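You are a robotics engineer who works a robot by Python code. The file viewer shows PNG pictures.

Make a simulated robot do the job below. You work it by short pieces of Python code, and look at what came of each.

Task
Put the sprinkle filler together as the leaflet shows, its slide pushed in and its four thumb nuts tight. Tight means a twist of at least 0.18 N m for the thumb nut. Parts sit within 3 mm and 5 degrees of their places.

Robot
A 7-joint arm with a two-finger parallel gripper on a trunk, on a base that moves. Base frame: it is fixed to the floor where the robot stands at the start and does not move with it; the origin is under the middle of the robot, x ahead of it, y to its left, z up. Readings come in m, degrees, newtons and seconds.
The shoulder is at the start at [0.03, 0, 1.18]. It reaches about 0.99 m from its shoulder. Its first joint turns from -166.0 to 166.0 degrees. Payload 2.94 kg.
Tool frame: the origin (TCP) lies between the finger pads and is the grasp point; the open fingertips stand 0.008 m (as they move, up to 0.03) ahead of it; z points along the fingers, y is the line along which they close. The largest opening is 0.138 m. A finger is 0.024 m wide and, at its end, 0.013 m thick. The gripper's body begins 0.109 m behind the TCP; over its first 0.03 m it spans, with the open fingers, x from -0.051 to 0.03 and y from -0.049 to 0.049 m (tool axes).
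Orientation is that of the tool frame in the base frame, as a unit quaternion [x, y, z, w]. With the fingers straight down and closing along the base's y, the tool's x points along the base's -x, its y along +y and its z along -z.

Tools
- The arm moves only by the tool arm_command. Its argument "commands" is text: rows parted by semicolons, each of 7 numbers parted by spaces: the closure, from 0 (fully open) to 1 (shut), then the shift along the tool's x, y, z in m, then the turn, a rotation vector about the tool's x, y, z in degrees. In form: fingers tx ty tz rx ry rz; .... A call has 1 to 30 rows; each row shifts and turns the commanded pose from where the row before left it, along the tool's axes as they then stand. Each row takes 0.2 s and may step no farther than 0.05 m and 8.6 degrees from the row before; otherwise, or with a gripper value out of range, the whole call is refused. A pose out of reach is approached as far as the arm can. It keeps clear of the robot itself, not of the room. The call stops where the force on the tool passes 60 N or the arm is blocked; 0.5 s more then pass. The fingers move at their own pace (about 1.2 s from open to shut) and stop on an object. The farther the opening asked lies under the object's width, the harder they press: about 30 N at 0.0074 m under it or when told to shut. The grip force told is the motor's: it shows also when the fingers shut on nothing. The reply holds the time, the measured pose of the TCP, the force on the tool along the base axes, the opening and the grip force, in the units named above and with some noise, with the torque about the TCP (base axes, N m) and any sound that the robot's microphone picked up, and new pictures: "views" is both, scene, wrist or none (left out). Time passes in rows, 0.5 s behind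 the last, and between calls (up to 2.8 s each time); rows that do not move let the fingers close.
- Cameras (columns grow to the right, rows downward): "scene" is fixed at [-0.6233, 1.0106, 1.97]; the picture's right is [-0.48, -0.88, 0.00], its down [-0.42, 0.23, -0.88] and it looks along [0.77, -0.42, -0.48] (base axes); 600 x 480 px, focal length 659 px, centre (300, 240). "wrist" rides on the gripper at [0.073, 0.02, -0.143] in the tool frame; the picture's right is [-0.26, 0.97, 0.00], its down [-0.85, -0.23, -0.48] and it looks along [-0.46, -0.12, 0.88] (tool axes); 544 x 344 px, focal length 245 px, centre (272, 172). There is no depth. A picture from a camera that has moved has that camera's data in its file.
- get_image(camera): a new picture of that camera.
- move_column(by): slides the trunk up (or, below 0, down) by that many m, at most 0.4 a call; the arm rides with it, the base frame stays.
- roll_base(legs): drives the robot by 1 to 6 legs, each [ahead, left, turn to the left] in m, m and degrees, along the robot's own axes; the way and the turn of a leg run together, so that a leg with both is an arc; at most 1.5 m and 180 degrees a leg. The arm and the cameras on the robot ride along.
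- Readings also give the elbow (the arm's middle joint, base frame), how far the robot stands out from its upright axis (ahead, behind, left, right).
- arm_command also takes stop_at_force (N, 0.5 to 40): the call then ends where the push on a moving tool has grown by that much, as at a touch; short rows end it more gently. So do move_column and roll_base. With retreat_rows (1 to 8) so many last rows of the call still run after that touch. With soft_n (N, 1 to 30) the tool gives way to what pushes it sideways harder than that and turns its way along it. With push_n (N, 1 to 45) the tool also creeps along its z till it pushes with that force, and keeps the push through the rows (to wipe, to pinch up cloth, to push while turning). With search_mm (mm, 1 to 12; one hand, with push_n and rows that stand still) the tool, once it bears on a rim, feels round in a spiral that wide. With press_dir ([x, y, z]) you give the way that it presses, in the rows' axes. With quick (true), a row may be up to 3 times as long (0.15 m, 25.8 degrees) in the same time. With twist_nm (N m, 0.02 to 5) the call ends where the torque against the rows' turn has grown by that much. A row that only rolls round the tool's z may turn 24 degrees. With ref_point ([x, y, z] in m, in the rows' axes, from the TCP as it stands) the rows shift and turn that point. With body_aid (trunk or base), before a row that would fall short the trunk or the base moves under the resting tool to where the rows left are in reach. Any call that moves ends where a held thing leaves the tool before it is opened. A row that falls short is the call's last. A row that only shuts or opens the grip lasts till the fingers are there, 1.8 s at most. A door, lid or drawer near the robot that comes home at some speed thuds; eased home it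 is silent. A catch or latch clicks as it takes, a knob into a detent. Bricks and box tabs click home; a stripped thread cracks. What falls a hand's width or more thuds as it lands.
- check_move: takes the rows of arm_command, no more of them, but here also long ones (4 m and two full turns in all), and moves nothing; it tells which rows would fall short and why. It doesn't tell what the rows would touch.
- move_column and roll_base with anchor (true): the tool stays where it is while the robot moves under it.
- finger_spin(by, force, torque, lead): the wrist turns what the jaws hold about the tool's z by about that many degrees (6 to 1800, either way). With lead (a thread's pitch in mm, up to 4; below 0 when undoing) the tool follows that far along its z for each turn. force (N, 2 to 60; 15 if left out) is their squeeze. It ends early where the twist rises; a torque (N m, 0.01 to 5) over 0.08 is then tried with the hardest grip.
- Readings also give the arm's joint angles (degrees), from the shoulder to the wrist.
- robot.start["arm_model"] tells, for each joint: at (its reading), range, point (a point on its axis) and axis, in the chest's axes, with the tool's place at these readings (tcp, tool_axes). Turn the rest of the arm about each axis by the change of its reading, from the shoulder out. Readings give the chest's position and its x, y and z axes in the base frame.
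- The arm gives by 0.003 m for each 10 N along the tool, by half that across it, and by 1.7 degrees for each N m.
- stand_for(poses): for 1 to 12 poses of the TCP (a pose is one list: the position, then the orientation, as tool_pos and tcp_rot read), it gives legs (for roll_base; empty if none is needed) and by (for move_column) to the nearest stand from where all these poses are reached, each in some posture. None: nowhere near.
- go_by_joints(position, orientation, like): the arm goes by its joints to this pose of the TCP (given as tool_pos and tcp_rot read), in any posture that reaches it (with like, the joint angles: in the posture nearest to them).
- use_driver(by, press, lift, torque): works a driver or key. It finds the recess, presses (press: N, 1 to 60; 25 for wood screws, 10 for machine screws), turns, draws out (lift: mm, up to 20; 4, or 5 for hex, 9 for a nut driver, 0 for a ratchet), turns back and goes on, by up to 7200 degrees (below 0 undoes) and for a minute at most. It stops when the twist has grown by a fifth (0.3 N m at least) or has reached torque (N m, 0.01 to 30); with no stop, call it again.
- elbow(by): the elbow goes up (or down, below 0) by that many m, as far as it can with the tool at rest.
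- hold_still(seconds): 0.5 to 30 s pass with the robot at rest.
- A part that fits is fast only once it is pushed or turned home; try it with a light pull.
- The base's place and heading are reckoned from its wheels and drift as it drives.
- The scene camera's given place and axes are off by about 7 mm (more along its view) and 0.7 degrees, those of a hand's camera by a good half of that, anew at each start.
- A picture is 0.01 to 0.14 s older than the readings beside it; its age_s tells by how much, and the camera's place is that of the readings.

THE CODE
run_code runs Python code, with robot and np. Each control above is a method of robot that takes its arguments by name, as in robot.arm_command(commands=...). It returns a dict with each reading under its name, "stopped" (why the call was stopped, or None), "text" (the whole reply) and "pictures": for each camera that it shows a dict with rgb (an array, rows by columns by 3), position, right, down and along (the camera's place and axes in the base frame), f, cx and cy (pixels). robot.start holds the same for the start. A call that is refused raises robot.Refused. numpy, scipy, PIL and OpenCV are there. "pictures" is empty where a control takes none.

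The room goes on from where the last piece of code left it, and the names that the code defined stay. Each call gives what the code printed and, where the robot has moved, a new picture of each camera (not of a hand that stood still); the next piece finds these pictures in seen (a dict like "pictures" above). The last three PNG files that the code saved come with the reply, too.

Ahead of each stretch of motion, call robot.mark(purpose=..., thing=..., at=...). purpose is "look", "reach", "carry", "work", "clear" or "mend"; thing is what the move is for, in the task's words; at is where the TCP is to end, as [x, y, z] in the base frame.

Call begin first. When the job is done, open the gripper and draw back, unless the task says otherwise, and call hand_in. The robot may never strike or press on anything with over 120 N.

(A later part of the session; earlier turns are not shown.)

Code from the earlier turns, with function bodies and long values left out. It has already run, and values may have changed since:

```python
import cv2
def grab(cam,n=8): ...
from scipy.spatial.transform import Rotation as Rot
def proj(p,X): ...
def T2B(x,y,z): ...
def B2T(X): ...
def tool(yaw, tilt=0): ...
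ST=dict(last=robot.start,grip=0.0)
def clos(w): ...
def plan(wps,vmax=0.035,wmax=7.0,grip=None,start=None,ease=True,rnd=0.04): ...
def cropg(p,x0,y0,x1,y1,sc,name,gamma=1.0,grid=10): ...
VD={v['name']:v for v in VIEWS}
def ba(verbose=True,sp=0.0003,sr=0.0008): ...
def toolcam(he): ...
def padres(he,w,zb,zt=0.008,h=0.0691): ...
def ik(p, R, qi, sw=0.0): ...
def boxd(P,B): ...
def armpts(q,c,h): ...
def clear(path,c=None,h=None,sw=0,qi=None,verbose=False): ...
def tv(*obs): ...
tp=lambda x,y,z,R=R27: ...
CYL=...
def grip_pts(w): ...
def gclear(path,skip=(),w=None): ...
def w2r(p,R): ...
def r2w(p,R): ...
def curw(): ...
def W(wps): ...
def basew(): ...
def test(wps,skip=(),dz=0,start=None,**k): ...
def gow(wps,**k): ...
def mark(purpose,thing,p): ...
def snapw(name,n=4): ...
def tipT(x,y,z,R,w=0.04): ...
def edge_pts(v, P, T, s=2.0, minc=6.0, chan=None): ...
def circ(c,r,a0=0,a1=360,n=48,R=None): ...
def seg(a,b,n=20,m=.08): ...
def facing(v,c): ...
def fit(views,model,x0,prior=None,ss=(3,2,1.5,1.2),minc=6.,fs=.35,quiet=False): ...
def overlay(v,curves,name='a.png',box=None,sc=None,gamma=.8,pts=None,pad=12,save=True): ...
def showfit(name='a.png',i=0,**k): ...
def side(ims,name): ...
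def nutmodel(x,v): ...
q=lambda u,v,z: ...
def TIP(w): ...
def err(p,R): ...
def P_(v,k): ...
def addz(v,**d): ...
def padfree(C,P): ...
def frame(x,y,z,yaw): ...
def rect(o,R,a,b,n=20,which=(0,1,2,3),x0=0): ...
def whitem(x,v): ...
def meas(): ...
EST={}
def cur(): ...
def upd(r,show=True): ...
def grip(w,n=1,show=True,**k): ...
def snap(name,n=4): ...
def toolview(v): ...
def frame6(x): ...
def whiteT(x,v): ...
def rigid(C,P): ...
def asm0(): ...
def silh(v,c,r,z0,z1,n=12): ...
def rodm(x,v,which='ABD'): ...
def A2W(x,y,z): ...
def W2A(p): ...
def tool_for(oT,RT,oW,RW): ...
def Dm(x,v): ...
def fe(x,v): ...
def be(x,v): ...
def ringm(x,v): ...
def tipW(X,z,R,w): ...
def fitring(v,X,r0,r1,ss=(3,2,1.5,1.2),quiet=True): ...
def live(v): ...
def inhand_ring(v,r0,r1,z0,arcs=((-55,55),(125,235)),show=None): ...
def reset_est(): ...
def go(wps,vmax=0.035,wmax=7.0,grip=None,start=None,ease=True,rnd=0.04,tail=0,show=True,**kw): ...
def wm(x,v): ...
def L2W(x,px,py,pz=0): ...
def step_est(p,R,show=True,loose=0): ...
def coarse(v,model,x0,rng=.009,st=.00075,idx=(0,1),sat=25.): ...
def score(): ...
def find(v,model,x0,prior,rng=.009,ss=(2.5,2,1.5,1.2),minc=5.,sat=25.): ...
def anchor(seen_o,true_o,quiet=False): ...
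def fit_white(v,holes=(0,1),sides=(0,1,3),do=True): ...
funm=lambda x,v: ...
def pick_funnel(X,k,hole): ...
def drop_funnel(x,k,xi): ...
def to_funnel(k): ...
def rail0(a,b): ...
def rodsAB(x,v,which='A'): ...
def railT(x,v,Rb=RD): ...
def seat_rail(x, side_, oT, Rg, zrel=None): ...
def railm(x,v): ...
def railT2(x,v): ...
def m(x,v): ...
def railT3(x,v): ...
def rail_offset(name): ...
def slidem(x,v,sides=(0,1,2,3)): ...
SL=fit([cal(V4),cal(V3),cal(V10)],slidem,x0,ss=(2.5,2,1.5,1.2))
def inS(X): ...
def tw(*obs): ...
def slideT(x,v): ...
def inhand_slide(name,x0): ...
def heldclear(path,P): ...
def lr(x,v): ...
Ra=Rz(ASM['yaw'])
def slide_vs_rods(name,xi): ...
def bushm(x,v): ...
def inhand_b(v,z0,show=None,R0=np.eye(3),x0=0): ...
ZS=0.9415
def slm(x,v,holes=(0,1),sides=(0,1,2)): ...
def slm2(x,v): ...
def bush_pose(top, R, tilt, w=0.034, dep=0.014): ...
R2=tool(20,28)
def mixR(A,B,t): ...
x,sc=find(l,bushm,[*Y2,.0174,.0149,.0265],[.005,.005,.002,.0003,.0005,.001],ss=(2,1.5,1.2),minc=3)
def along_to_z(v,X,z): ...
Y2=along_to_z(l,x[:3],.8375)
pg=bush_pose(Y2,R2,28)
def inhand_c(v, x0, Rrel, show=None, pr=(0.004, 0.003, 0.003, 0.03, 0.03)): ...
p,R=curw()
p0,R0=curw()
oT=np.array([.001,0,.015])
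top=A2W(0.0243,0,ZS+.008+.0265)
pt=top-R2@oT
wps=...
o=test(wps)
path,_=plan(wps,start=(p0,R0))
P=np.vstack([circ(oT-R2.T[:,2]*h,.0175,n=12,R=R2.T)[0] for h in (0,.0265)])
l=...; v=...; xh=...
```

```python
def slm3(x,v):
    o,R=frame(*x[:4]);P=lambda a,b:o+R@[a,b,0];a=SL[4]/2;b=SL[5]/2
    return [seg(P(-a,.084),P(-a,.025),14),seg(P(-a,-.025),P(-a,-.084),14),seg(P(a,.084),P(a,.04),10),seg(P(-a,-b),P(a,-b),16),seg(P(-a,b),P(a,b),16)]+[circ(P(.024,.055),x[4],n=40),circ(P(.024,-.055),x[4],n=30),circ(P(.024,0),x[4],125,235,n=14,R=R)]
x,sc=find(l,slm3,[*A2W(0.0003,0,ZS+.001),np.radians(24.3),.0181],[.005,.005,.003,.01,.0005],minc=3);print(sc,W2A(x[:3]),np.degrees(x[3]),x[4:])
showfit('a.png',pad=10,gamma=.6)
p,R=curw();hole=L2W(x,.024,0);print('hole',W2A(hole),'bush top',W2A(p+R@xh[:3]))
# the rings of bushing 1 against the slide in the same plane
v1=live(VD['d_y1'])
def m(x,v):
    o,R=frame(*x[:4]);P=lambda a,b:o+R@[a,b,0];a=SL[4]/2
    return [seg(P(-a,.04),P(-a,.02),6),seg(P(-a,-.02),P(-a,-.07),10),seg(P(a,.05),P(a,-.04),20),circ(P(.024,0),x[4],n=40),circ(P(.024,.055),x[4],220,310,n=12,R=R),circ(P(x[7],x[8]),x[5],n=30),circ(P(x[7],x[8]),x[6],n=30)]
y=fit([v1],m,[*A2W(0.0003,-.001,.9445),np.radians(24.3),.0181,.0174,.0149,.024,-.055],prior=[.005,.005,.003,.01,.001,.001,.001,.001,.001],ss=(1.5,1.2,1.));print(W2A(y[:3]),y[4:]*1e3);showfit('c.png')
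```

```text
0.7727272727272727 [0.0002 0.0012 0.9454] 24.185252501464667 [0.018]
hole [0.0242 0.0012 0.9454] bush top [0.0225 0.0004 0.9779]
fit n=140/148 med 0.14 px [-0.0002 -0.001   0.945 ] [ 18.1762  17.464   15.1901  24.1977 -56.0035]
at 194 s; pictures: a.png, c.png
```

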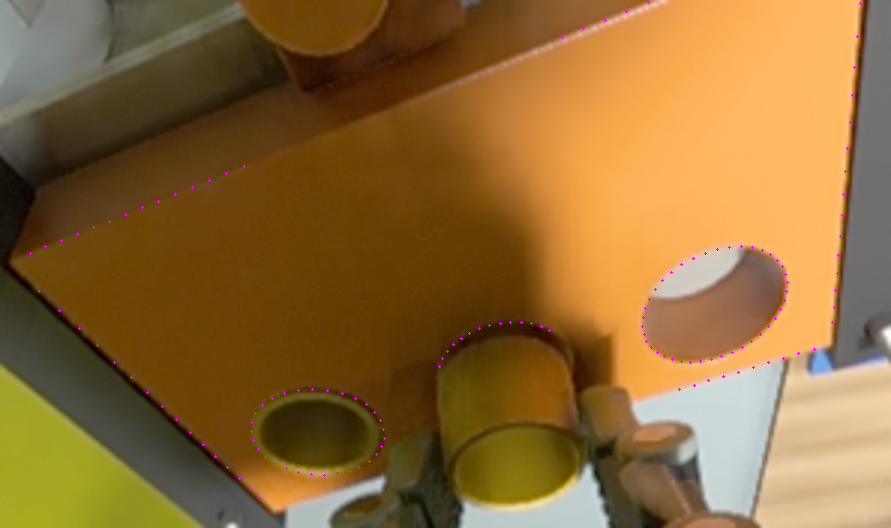

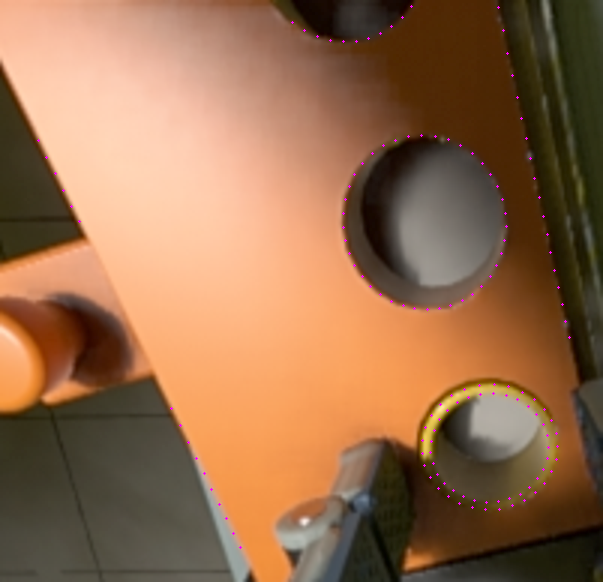

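```python
pa=p+Ra@[.0008,.0009,-.002];pe=np.r_[pa[:2],p[2]-.014]
mark('carry','yellow bushing',pe)
r=gow([(pa,R2),(pe,R2)],vmax=.004,stop_at_force=3,rnd=.001)
err(pe,R2)
v=snapw('i_y2',4);xh=inhand_c(v,xh[:3],R2.T,'b.png')
```

```text
t 194.9 T [ 0.7008 -0.186   0.9853] F [0.3, 0.2, -0.6] M [0.01, -0.05, 0.03] open 0.0349 gf 17.4 q [ 48  14   2 114  34  39 -75] | stopped: stopped in row 4: the force on the tool changed by as much as was asked; the commanded pose now lies on the row's line, as far along as the tool got
    innov T mm [ 0.9 -0.3  0. ] deg [-0.03  0.04  0.14]
   err T mm [ 0.1712 -0.0626 10.0086] deg [-0.005   0.0084  0.0278]
fit n=69/84 med 0.24 px in hand mm [5.2458 0.5579 4.127 ] tilt [-0.7573  2.6093] 0.6666666666666666
at 195 s; pictures: scene, wrist, b.png
```

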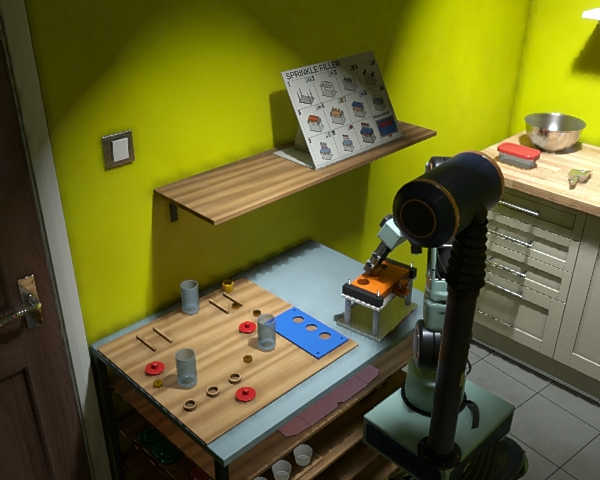

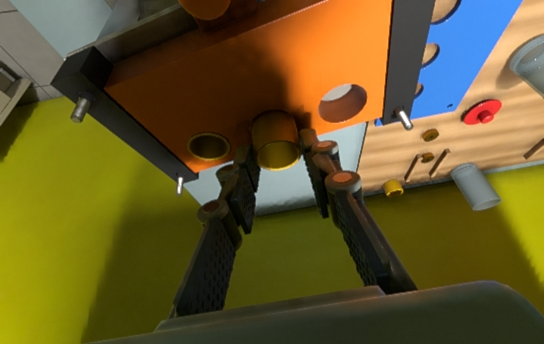

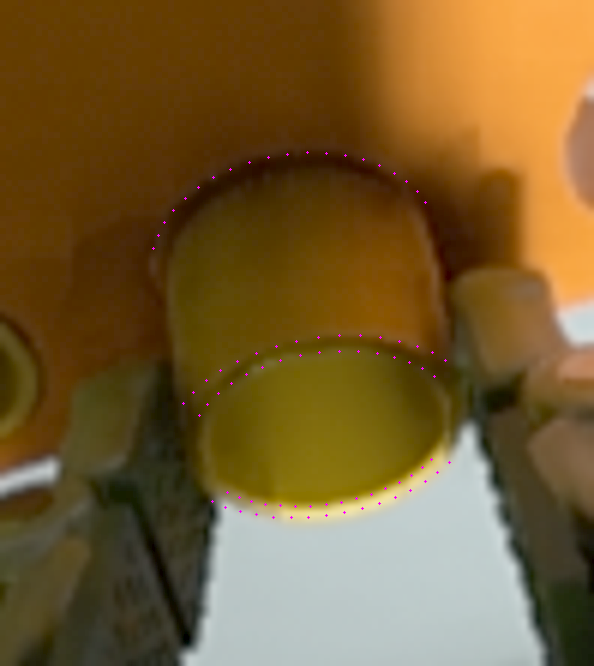

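```python
l=live(v)
x,sc=find(l,slm3,[*A2W(0.0003,0,ZS+.003),np.radians(24.3),.0181],[.005,.005,.003,.01,.0005],minc=3,rng=.003);print(sc,W2A(x[:3]),np.degrees(x[3]),x[4:])
xs=x.copy()
xh=np.array([1.4811e-3,0.2261e-3,12.1436e-3,np.radians(.1891),np.radians(1.1934)])
p,R=curw();Q=R@Rot.from_rotvec([xh[3],xh[4],0]).as_matrix()@R2.T
bot=p+R@xh[:3]-Q[:,2]*.0265;hole=L2W(xs,.024,0)
print('hole',W2A(hole),'bottom',W2A(bot))
for dz in (0,.0005,.001): print(dz,W2A(along_to_z(l,bot,hole[2]+dz))-W2A(hole))
overlay(l,[circ(hole,xs[4],n=40),circ(bot,.0174,n=40)],'a.png',gamma=.45,sc=14)
cropg(l,245,100,310,150,14,'b.png',gamma=.45)
```

```text
0.7532467532467533 [-0.0002  0.0003  0.9441] 24.140384743859297 [0.0179]
hole [0.0238 0.0003 0.9441] bottom [0.0229 0.0011 0.9474]
0 [0.0025 0.0002 0.    ]
0.0005 [0.002  0.0003 0.0005]
0.001 [0.0015 0.0004 0.001 ]
at 195 s; pictures: a.png, b.png
```

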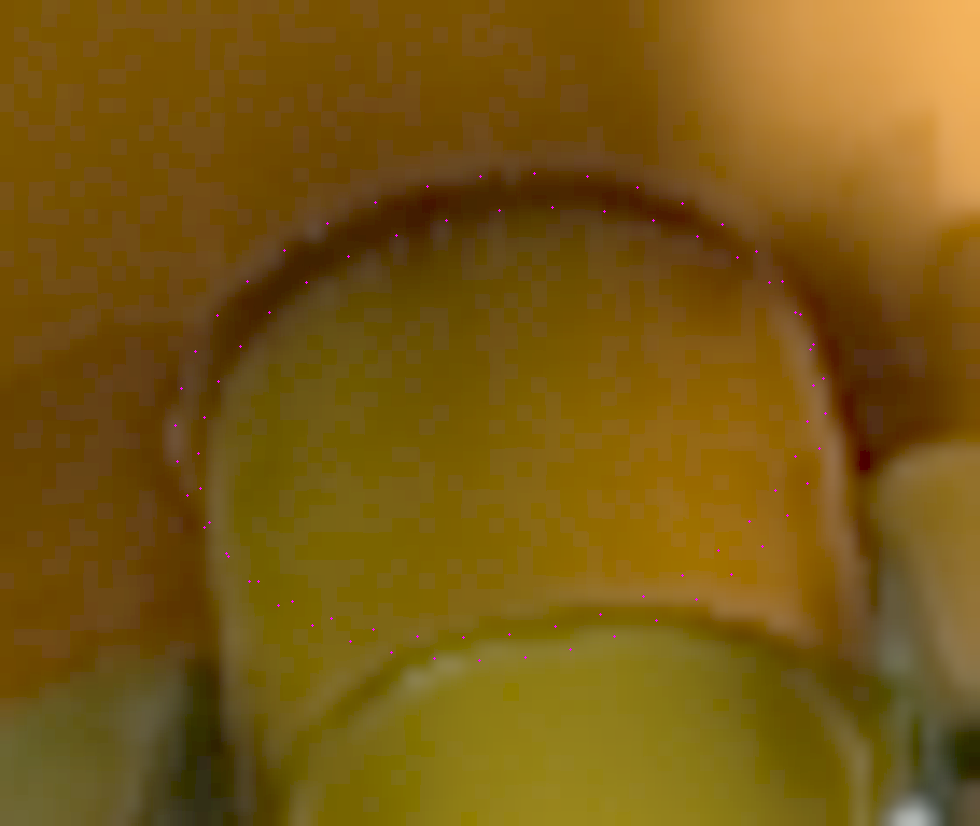

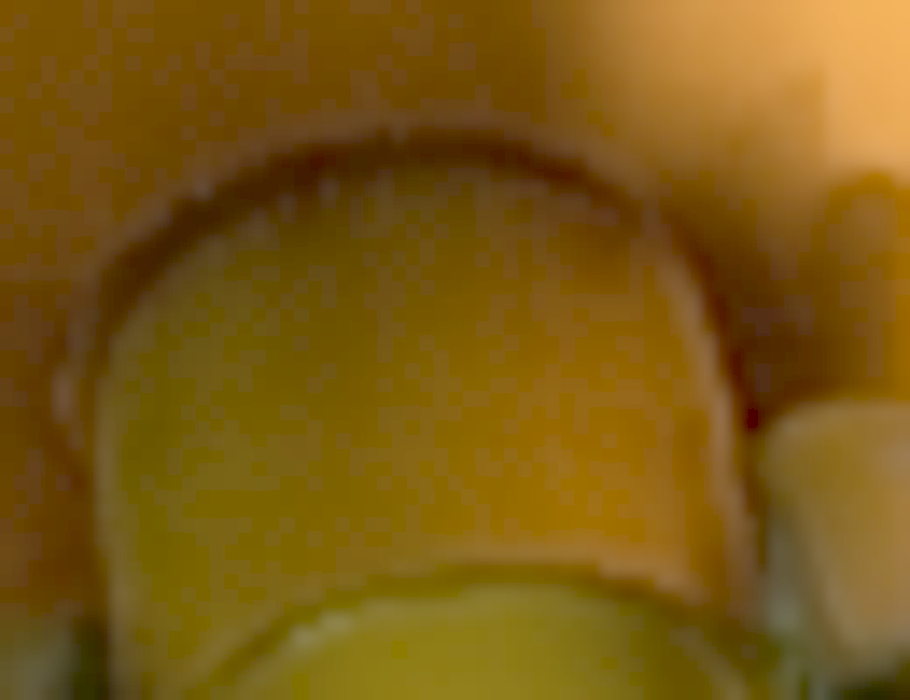

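```python
pa=p+Ra@[-.0018,-.0006,.0003];pe=np.r_[pa[:2],p[2]-.0098]
mark('carry','yellow bushing',pe)
r=gow([(pa,R2),(pe,R2)],vmax=.003,stop_at_force=3,rnd=.0003)
err(pe,R2)
v=snapw('i_y2b',4);l=live(v);cropg(l,245,100,310,175,12,'b.png',gamma=.5)
```

```text
t 196.3 T [ 0.6983 -0.1858  0.9858] F [0.8, 0.6, 0.9] M [-0.01, 0.0, 0.01] open 0.0349 gf 17.7 q [ 48  14   2 114  34  39 -75] | stopped: stopped in row 4: the force on the tool changed by as much as was asked; the commanded pose now lies on the row's line, as far along as the tool got
    innov T mm [-0.4  1.   0.5] deg [0.1  0.03 0.12]
   err T mm [1.4021 0.9127 9.9228] deg [0.014  0.0092 0.0345]
at 196 s; pictures: scene, wrist, b.png
```

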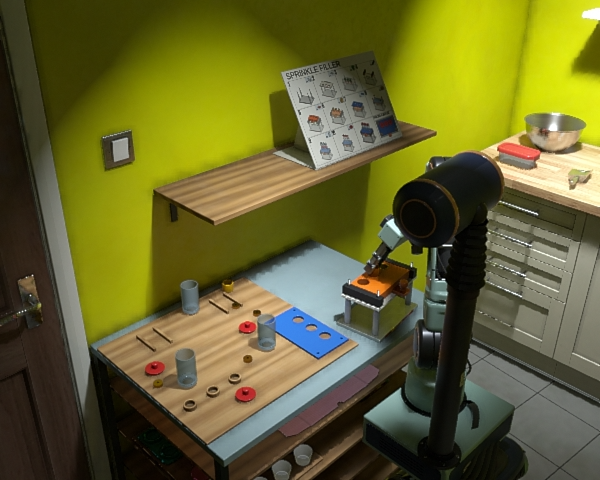

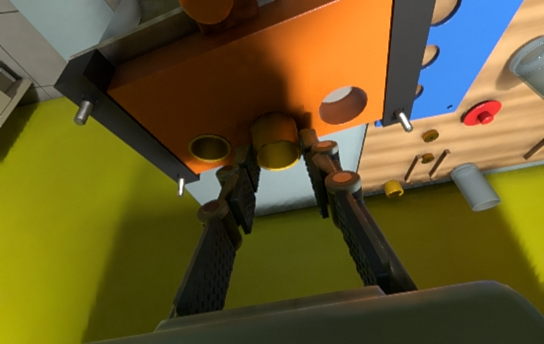

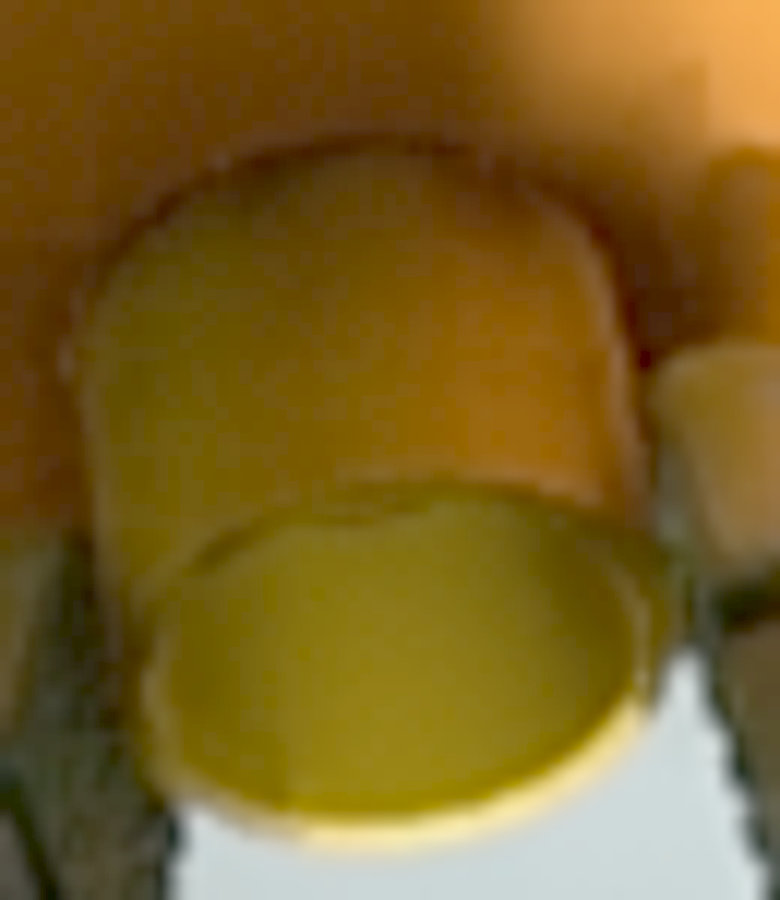

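```python
EST['p']=w2r(pa-[0,0,.0003],R2)[0]
v=snapw('i_y2c',12);l=live(v)
x,sc=find(l,slm3,[*A2W(0.0003,0,ZS+.003),np.radians(24.3),.0181],[.005,.005,.003,.01,.0005],minc=3,rng=.003);print(sc,W2A(x[:3]),np.degrees(x[3]),x[4:]);xs=x.copy()
hole=L2W(xs,.024,0)
def bm(x,v):
    Q=Rot.from_rotvec([x[3],x[4],0]).as_matrix();b=np.array(x[:3]);c=b+Q[:,2]*x[5];f=facing(v,c)
    return [circ(c,x[6],f+125,f+235,16,R=Q),circ(c,x[7],f+125,f+235,16,R=Q),circ(c,x[7],f-70,f-20,8,R=Q),circ(b,x[6],f-75,f+75,24,R=Q)]+[seg(b+Q@[x[6]*np.cos(a),x[6]*np.sin(a),.002],b+Q@[x[6]*np.cos(a),x[6]*np.sin(a),.012],8) for a in np.radians([f-83,f+83])]
y=fit([l],bm,[*(hole+Ra@[.0005,.0003,0.0003]),0,0,.027,.01775,.0152],prior=[.003,.003,.0003,.03,.03,.001,.0003,.0003],ss=(1.5,1.2,1.),minc=2);print(W2A(y[:3])-W2A(hole),np.degrees(Ra.T@np.r_[y[3:5],0]),y[5:])
overlay(l,bm(y,l)+[circ(hole,xs[4],n=40)],'a.png',gamma=.5,sc=14)
im=l['rgb'].astype(float);f=facing(l,hole)
for a in (-80,-60,-30,0,30,60,80):
    rr=np.arange(.014,.0215,.0005);P=hole+rr[:,None]*np.array([np.cos(np.radians(f+a)),np.sin(np.radians(f+a)),0]);uv=(proj(l,P)-.5).astype(np.float32)
    q=cv2.remap(l['rgb'].astype(np.float32),uv[None,:,0],uv[None,:,1],cv2.INTER_CUBIC)[0];print(a,np.round(q[:,1]).astype(int))
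```

```text
0.7662337662337663 [ 0.     -0.0002  0.9444] 24.17127918254461 [0.018]
fit n=63/80 med 0.11 px [-0.0009  0.0005  0.0003] [-0.1353 -0.9014  0.    ] [0.0283 0.0174 0.0152]
-80 [27 26 25 24 26 29 33 28 17  7  3  4  5  6  6]
-60 [17 16 16 15 15 16 16 13  8  5  6  8 10 12 14]
-30 [15 14 12 11  9  8  6  5  6 10 13 14 15 15 16]
0 [14 12 12 10  8  6  4  4  7 12 14 15 15 14 15]
30 [17 16 14 14 13 10  5  2  5 10 13 13 13 13 14]
60 [21 20 20 20 18 15 11 11 12 12 10  9 10 11 12]
80 [23 24 24 24 22 20 17 18 20 15 10  9  9 11 13]
at 196 s; pictures: a.png
```

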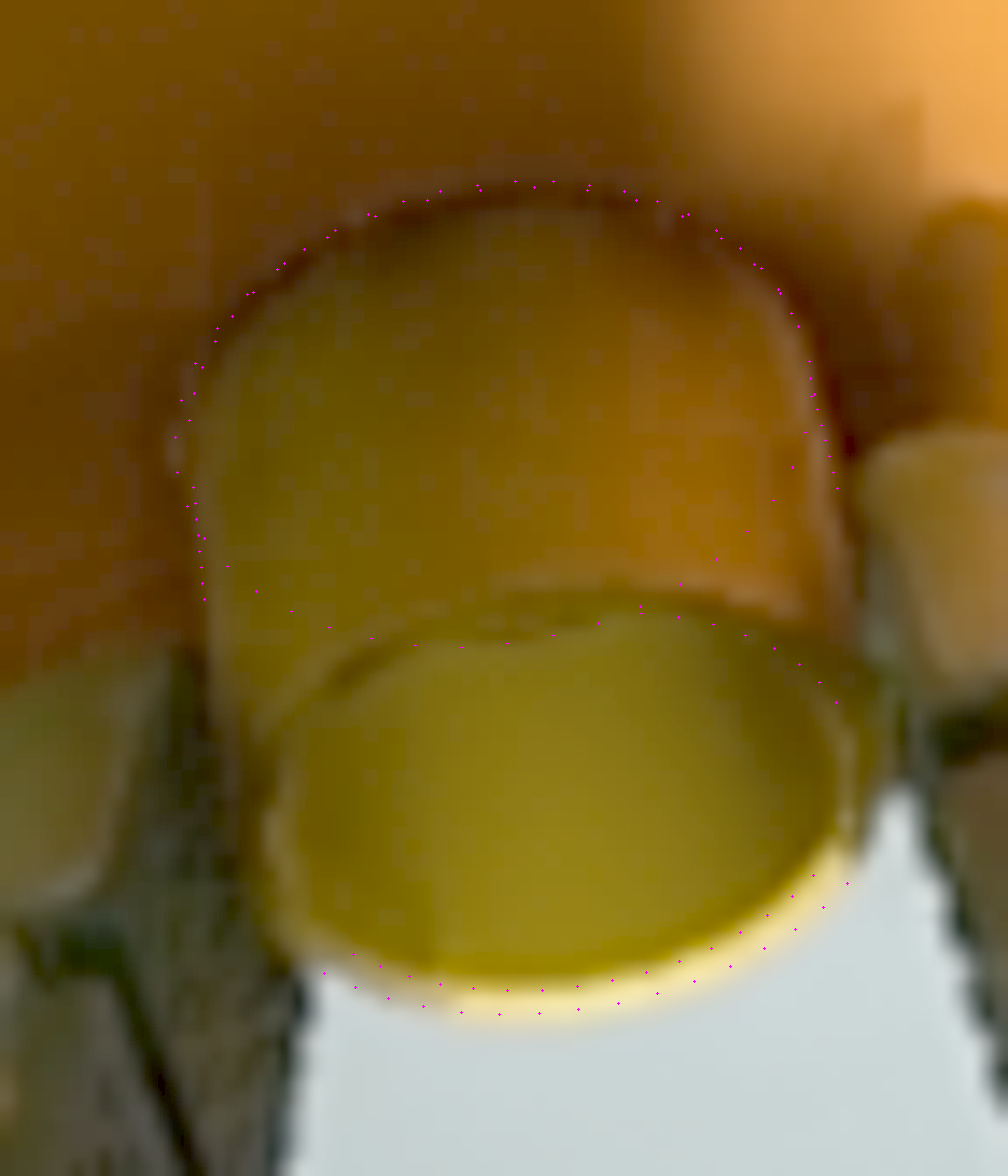

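```python
p,R=curw();pd=(R.T@[0,0,-1.]).round(4).tolist();print(pd)
mark('work','yellow bushing',pe)
g=ST['grip']
r=upd(robot.arm_command(commands=';'.join(['%.4f 0 0 0 0 0 0'%g]*3),push_n=5,search_mm=2,press_dir=pd));reset_est()
err(pe,R2)
v=snapw('i_y2d',4);l=live(v);cropg(l,235,90,320,180,10,'b.png',gamma=.5)
```

```text
[0.4694, -0.0003, 0.883]
t 204.0 T [ 0.697  -0.1844  0.9744] F [-1.82, -0.89, 4.15] M [0.02, -0.01, 0.02] open 0.0349 gf 17.5 q [ 49  15   3 115  37  38 -79] | stopped: stopped in row 3: it sank and bears again, or is held from two sides; the commanded pose is now the measured one
    the tool went since the first touch: [-0.0013, 0.0008, -0.0086]
   err T mm [-1.3301  2.0352 -0.0904] deg [ 0.6027 -0.3845  1.4128]
at 204 s; pictures: scene, wrist, b.png
```

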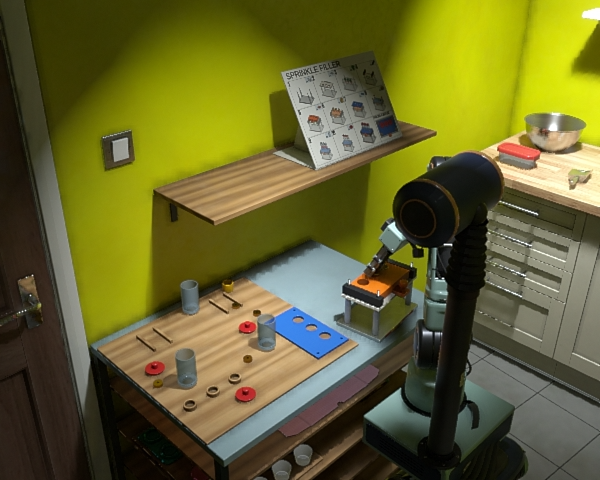

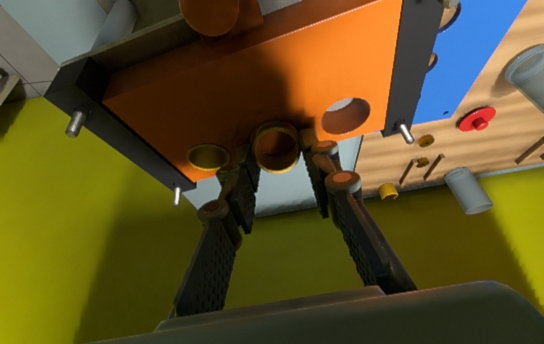

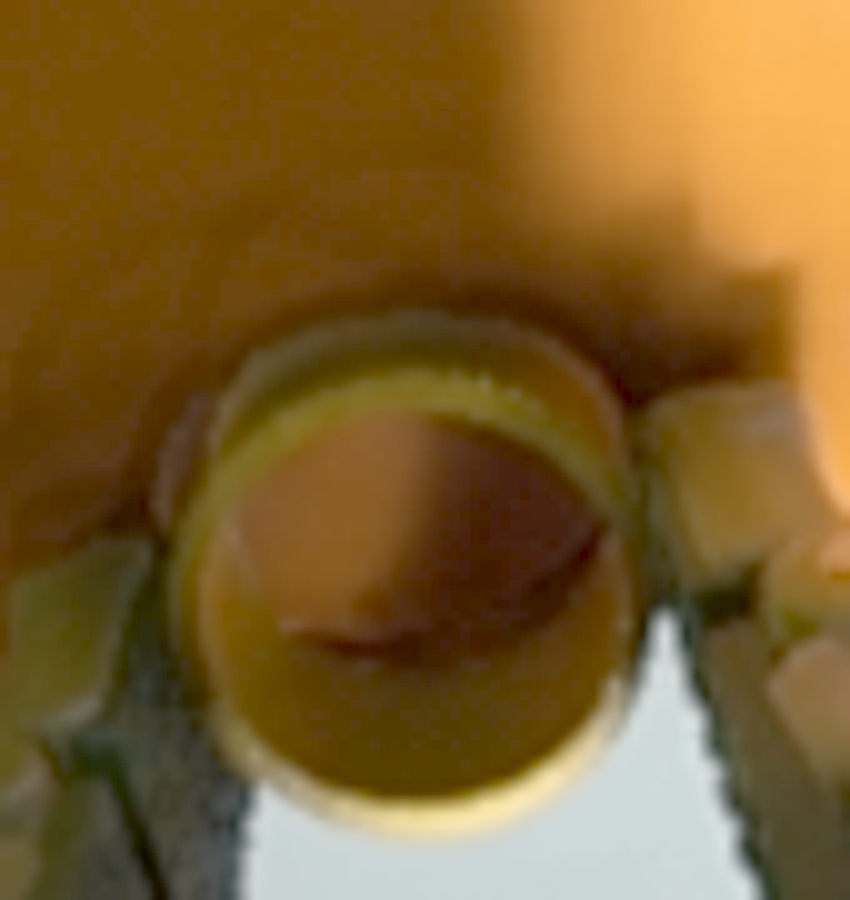

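```python
v=snapw('i_y2e',10);tv=toolview(v)
def bt(x,v):
    Q=Rot.from_rotvec([x[3],x[4],0]).as_matrix();c=np.array(x[:3]);b=c+Q[:,2]*.027
    return [circ(c,.0176,-65,65,20,R=Q),circ(c,.0176,120,240,20,R=Q),circ(c,.0151,-65,65,20,R=Q),circ(c,.0151,120,240,20,R=Q),circ(b,.0176,-40,60,16,R=Q),circ(b,.0151,150,240,16,R=Q)]
best=[]
for a in np.arange(-30,0,2.):
  for z in (.008,.012,.016):
    for x0 in (-.002,0,.002,.004):
        y=fit([tv],bt,[x0,0,z,0,np.radians(a)],prior=[.01,.002,.005,.03,.3],ss=(2,1.5,1.2),minc=3,quiet=True);best.append((score(),y))
best.sort(key=lambda t:-t[0]);print([(round(s,2),np.round(y[:3]*1e3,1),np.round(np.degrees(y[3:]),1)) for s,y in best[:4]])
y=best[0][1];overlay(tv,bt(y,tv),'a.png',gamma=.5,sc=12)
l=live(v);x,sc=find(l,lambda x,v:slm3(x,v)[:-1],[*A2W(0.0003,0,ZS+.003),np.radians(24.3),.0181],[.005,.005,.003,.02,.0005],minc=3,rng=.006);print(sc,W2A(x[:3]),np.degrees(x[3]),x[4:]);showfit('b.png',gamma=.6)
s=grab('scene',6);cropg(s,330,230,430,330,9,'c.png')
```

```text
[(0.81, array([ 4.9, -0.4, 13.6]), array([-0.6, -3.3])), (0.8, array([ 3.8, -0.7, 16.2]), array([-2.1, -6.7])), (0.8, array([ 5.1, -0.3, 13.1]), array([-1.1, -3. ])), (0.79, array([ 3.8, -0.7, 16.4]), array([-2.2, -6.9]))]
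0.7571428571428571 [0.0002 0.0016 0.9438] 24.12453856042801 [0.0179]
at 204 s; pictures: a.png, b.png, c.png
```

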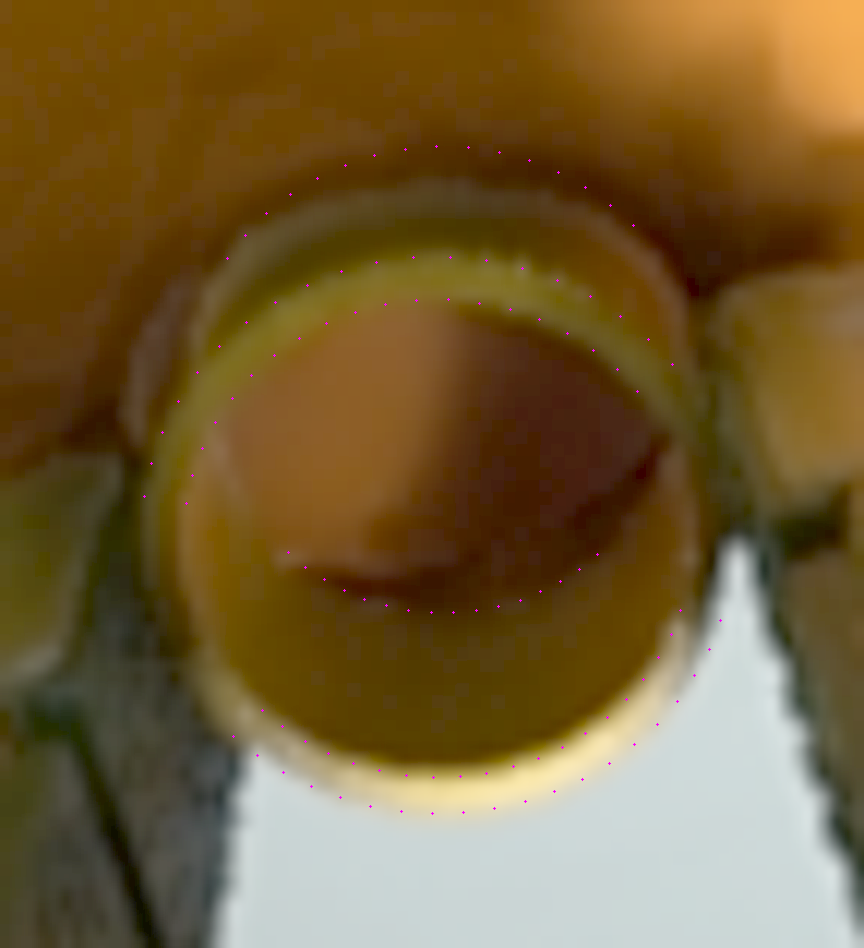

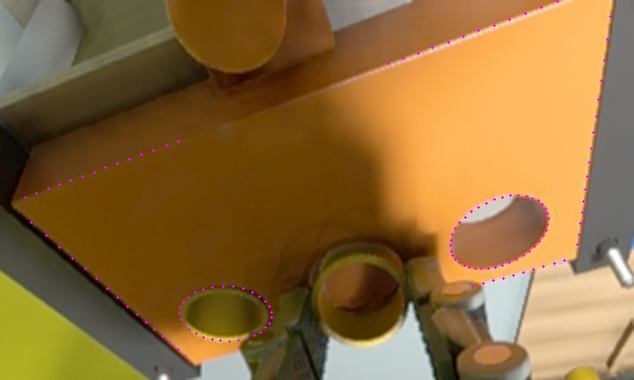

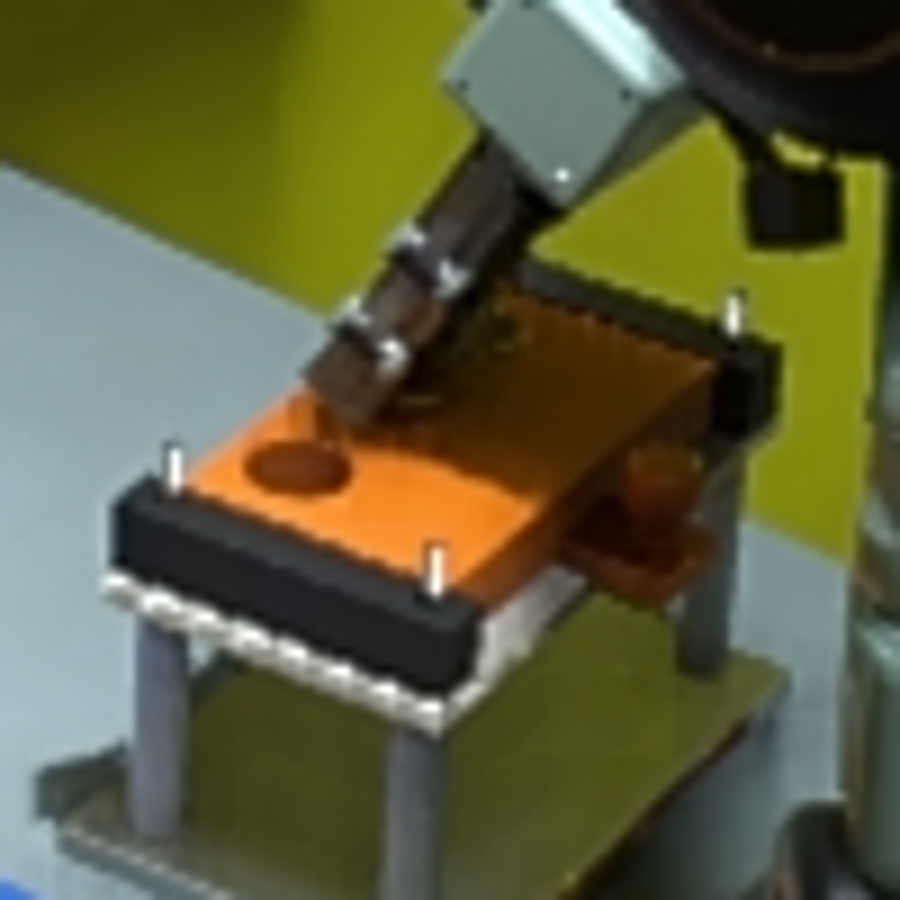

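```python
p,R=curw();hole=L2W(x,.024,0);print('TCP',W2A(p),'hole',W2A(hole))
for s_,y in (best[0],best[1]):
    Q=R@Rot.from_rotvec([y[3],y[4],0]).as_matrix();c=p+R@y[:3];b=c+Q[:,2]*.027
    print('top',(W2A(c)-W2A(hole))*1e3,'bottom',(W2A(b)-W2A(hole))*1e3,'axis',Ra.T@Q[:,2])
    P=np.array([W2A(q)-W2A(hole) for q in circ(b,.0176,n=12,R=Q)[0]])*1e3;print(np.round(np.c_[P,np.hypot(P[:,0],P[:,1])],1).tolist())
overlay(l,[circ(hole,.018,n=60)]+[circ(p+R@best[1][1][:3]+Q[:,2]*.027,.0176,n=30,R=Q)],'a.png',gamma=.45,sc=12,pad=20)
cropg(l,235,100,325,185,11,'b.png',gamma=.4)
```

```text
TCP [0.0163 0.0029 0.9755] hole [0.0242 0.0016 0.9438]
top [-5.6864  0.939  17.3484] bottom [ 8.567   0.7384 -5.582 ] axis [ 0.5279 -0.0074 -0.8493]
[[-6.4, 1.5, -14.9, 6.5], [-4.0, 10.2, -13.5, 11.0], [1.7, 16.4, -10.0, 16.4], [9.3, 18.3, -5.3, 20.5], [16.7, 15.6, -0.7, 22.8], [21.9, 8.9, 2.6, 23.6], [23.5, -0.0, 3.7, 23.5], [21.1, -8.7, 2.3, 22.9], [15.4, -14.9, -1.2, 21.4], [7.8, -16.8, -5.9, 18.6], [0.5, -14.1, -10.5, 14.1], [-4.7, -7.4, -13.8, 8.8]]
top [-3.4976  0.5418 15.5215] bottom [12.1238  0.9329 -6.4971] axis [ 0.5786  0.0145 -0.8155]
[[-2.2, 1.7, -16.7, 2.8], [-0.1, 10.4, -15.0, 10.4], [5.4, 16.6, -11.0, 17.4], [12.6, 18.5, -5.8, 22.4], [19.7, 15.8, -0.8, 25.3], [24.8, 9.0, 2.6, 26.4], [26.5, 0.1, 3.7, 26.5], [24.3, -8.5, 2.0, 25.8], [18.9, -14.7, -2.0, 23.9], [11.6, -16.6, -7.2, 20.3], [4.5, -13.9, -12.2, 14.6], [-0.5, -7.2, -15.6, 7.2]]
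at 204 s; pictures: a.png, b.png
```

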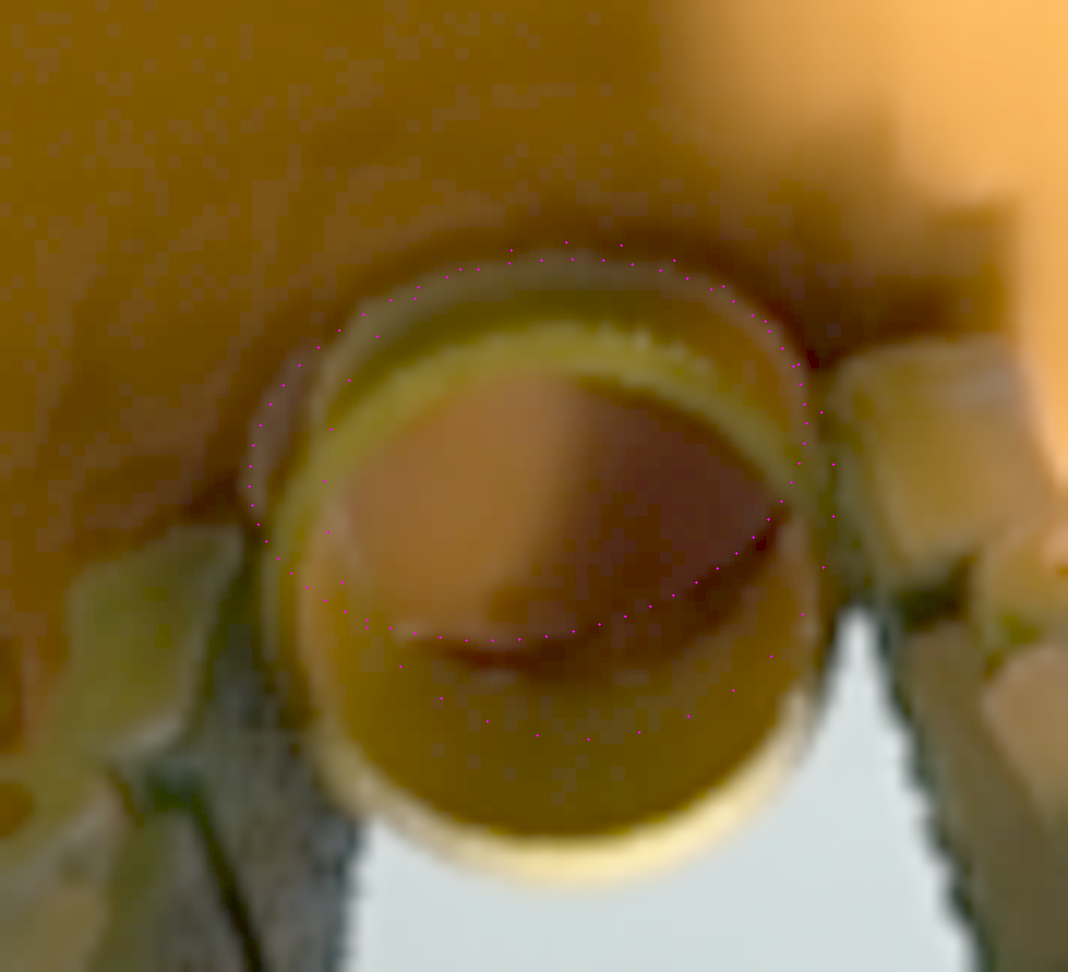

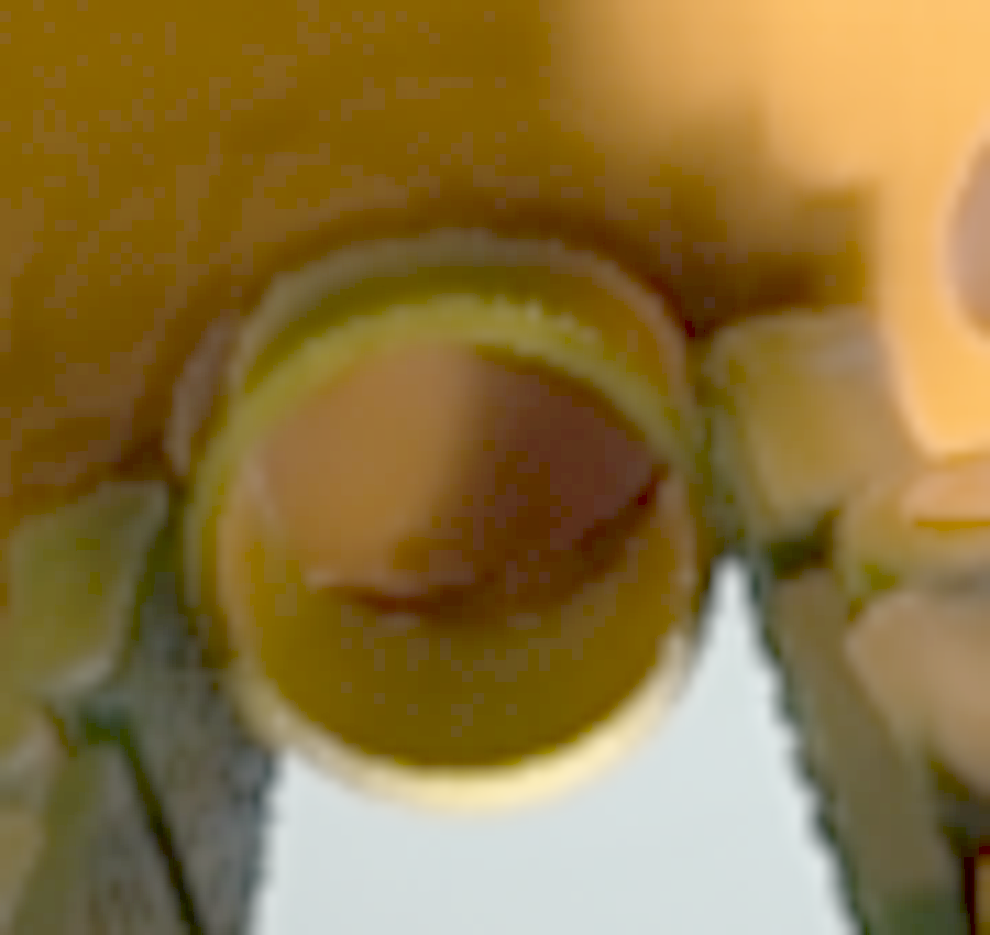

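```python
Rn=tool(20,-4)
oT=np.array([.0045,-.0002,.014])
pt=np.r_[hole[:2],hole[2]+.008+.027]-Rn@oT
mark('mend','yellow bushing',pt)
wps=[(p+[0,0,.018],mixR(R,Rn,.05)),(np.r_[(p+pt)[:2]/2,.999],mixR(R,Rn,.5)),(pt,Rn)]
test(wps,vmax=.012,wmax=6)
r=gow(wps,vmax=.012,wmax=6,rnd=.005)
v=snapw('h_y2b',8);tv=toolview(v);l=live(v)
best=[]
for a in np.arange(-12,3,3.):
  for z in (.008,.012,.016):
    for x0 in (.002,.004,.006):
        y=fit([tv],bt,[x0,0,z,0,np.radians(a)],prior=[.01,.002,.005,.03,.3],ss=(2,1.5,1.2),minc=3,quiet=True);best.append((score(),y))
best.sort(key=lambda t:-t[0]);print([(round(s,2),np.round(y[:3]*1e3,1),np.round(np.degrees(y[3:]),1)) for s,y in best[:4]])
y=best[0][1];overlay(tv,bt(y,tv),'a.png',gamma=.6,sc=12)
```

```text
9 rows; min shelf 0.104 wall 0.377  ikerr 0.0000  q4min 87 q6 40..69
near: []
t 206.3 T [ 0.71   -0.1853  0.9927] F [-0.6, 0.8, -0.3] M [0.0, 0.0, 0.02] open 0.0349 gf 17.7 q [ 29  28  -5  86   0  69 -38] | stopped: None
    innov T mm [ 0.5 -0.7  1.1] deg [-0.07  0.13 -0.12]
[(0.91, array([ 5.2, -0.3, 12.9]), array([-1.4, -2.5])), (0.91, array([ 5.2, -0.3, 12.9]), array([-1.4, -2.5])), (0.91, array([ 5.2, -0.3, 12.9]), array([-1.4, -2.5])), (0.91, array([ 5.2, -0.3, 12.9]), array([-1.4, -2.5]))]
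at 206 s; pictures: scene, wrist, a.png
```

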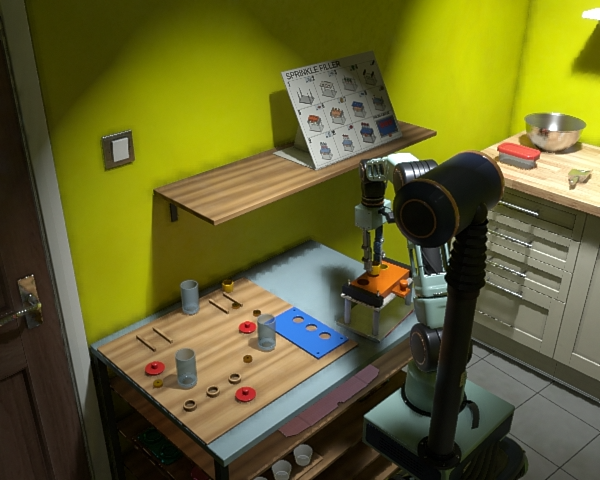

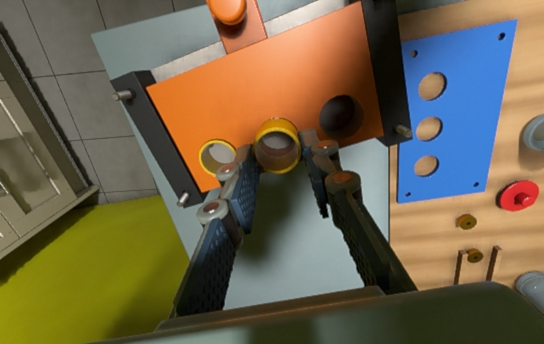

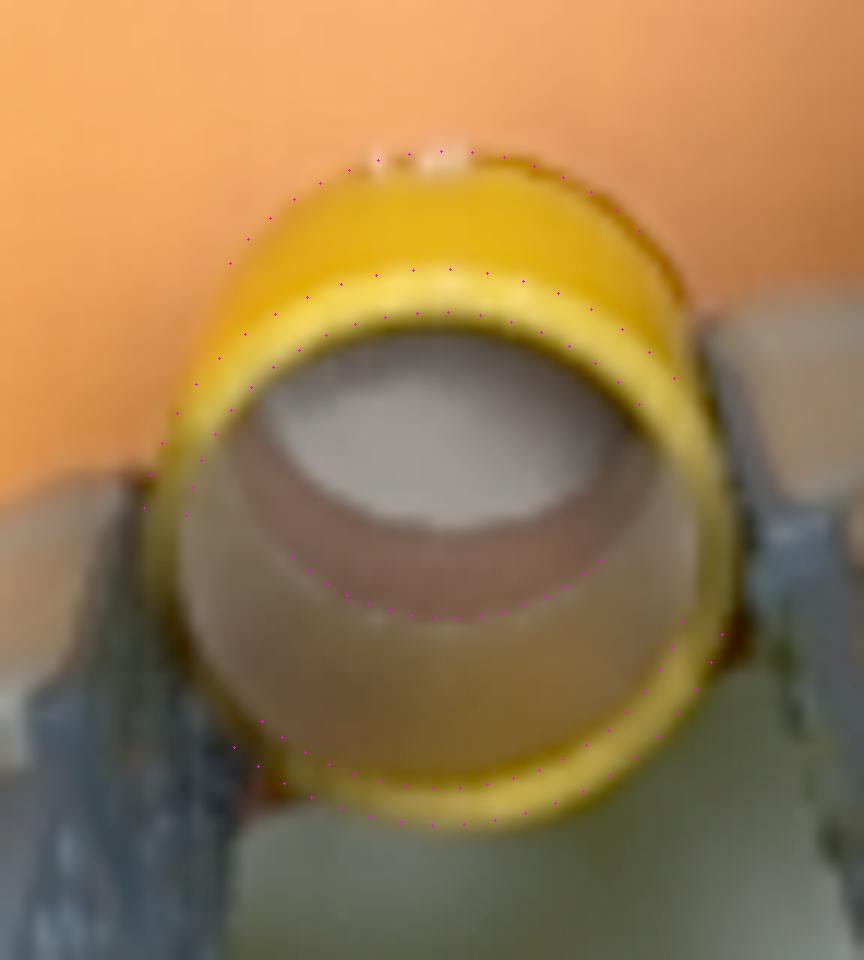

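```python
def bt2(x,v):
    Q=Rot.from_rotvec([x[3],x[4],0]).as_matrix();c=np.array(x[:3]);b=c+Q[:,2]*x[5]
    return [circ(c,.0174,-65,65,20,R=Q),circ(c,.0174,120,240,20,R=Q),circ(c,.0149,-65,65,20,R=Q),circ(c,.0149,120,240,20,R=Q),circ(b,.0174,-40,60,16,R=Q),circ(b,.0149,150,240,16,R=Q)]
y1f=fit([toolview(VD['h_y1'])],bt2,[.0007,0,.0136,0,0,.026],prior=[.01,.002,.005,.001,.001,.005],ss=(2,1.5,1.2),minc=3);print(score(),y1f[:3]*1e3,np.degrees(y1f[3:5]),y1f[5])
y2f=fit([tv],bt2,[.005,0,.0129,0,np.radians(-2.5),y1f[5]],prior=[.01,.002,.005,.03,.3,.0001],ss=(2,1.5,1.2),minc=3);print(score(),y2f[:3]*1e3,np.degrees(y2f[3:5]),y2f[5])
def slm4(x,v):
    o,R=frame(*x[:4]);P=lambda a,b:o+R@[a,b,0];a=SL[4]/2;b=SL[5]/2
    return [seg(P(-a,.084),P(-a,.025),14),seg(P(-a,-.025),P(-a,-.084),14),seg(P(a,.084),P(a,.04),10),seg(P(-a,-b),P(a,-b),16),seg(P(-a,b),P(a,b),16)]+[circ(P(.024,.055),x[4],n=40),circ(P(.024,-.055),x[4],130,330,n=20,R=R)]
x,sc=find(l,slm4,[*A2W(0.0003,0,ZS+.003),np.radians(24.3),.0181],[.005,.005,.003,.02,.0005],minc=3,rng=.005);print(sc,W2A(x[:3]),np.degrees(x[3]),x[4:]);showfit('b.png',gamma=.7)
p,R=curw();hole=L2W(x,.024,0)
Q=R@Rot.from_rotvec([y2f[3],y2f[4],0]).as_matrix();c=p+R@y2f[:3];b=c+Q[:,2]*y2f[5]
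print('top',(W2A(c)-W2A(hole))*1e3,'bottom',(W2A(b)-W2A(hole))*1e3,'axis',Ra.T@Q[:,2])
overlay(l,[circ(hole,.018,n=60),circ(hole-[0,0,.027],.018,n=60),circ(hole-[0,0,.030],.018,n=60)],'a.png',gamma=.7,sc=12,pad=20)
```

```text
fit n=109/112 med 0.15 px 0.8571428571428571 [ 0.8175 -0.0314 13.3197] [-0.0017  0.0154] 0.02824701115238772
fit n=111/112 med 0.10 px 0.875 [ 5.7548 -0.1563 11.5096] [-0.9333 -3.5121] 0.028221504794178905
0.8692307692307693 [0.0018 0.0014 0.9433] 24.45244422757259 [0.0179]
top [-2.7531  0.118  38.1561] bottom [-2.9665  0.5928  9.9394] axis [-0.0076  0.0168 -0.9998]
at 206 s; pictures: b.png, a.png
```

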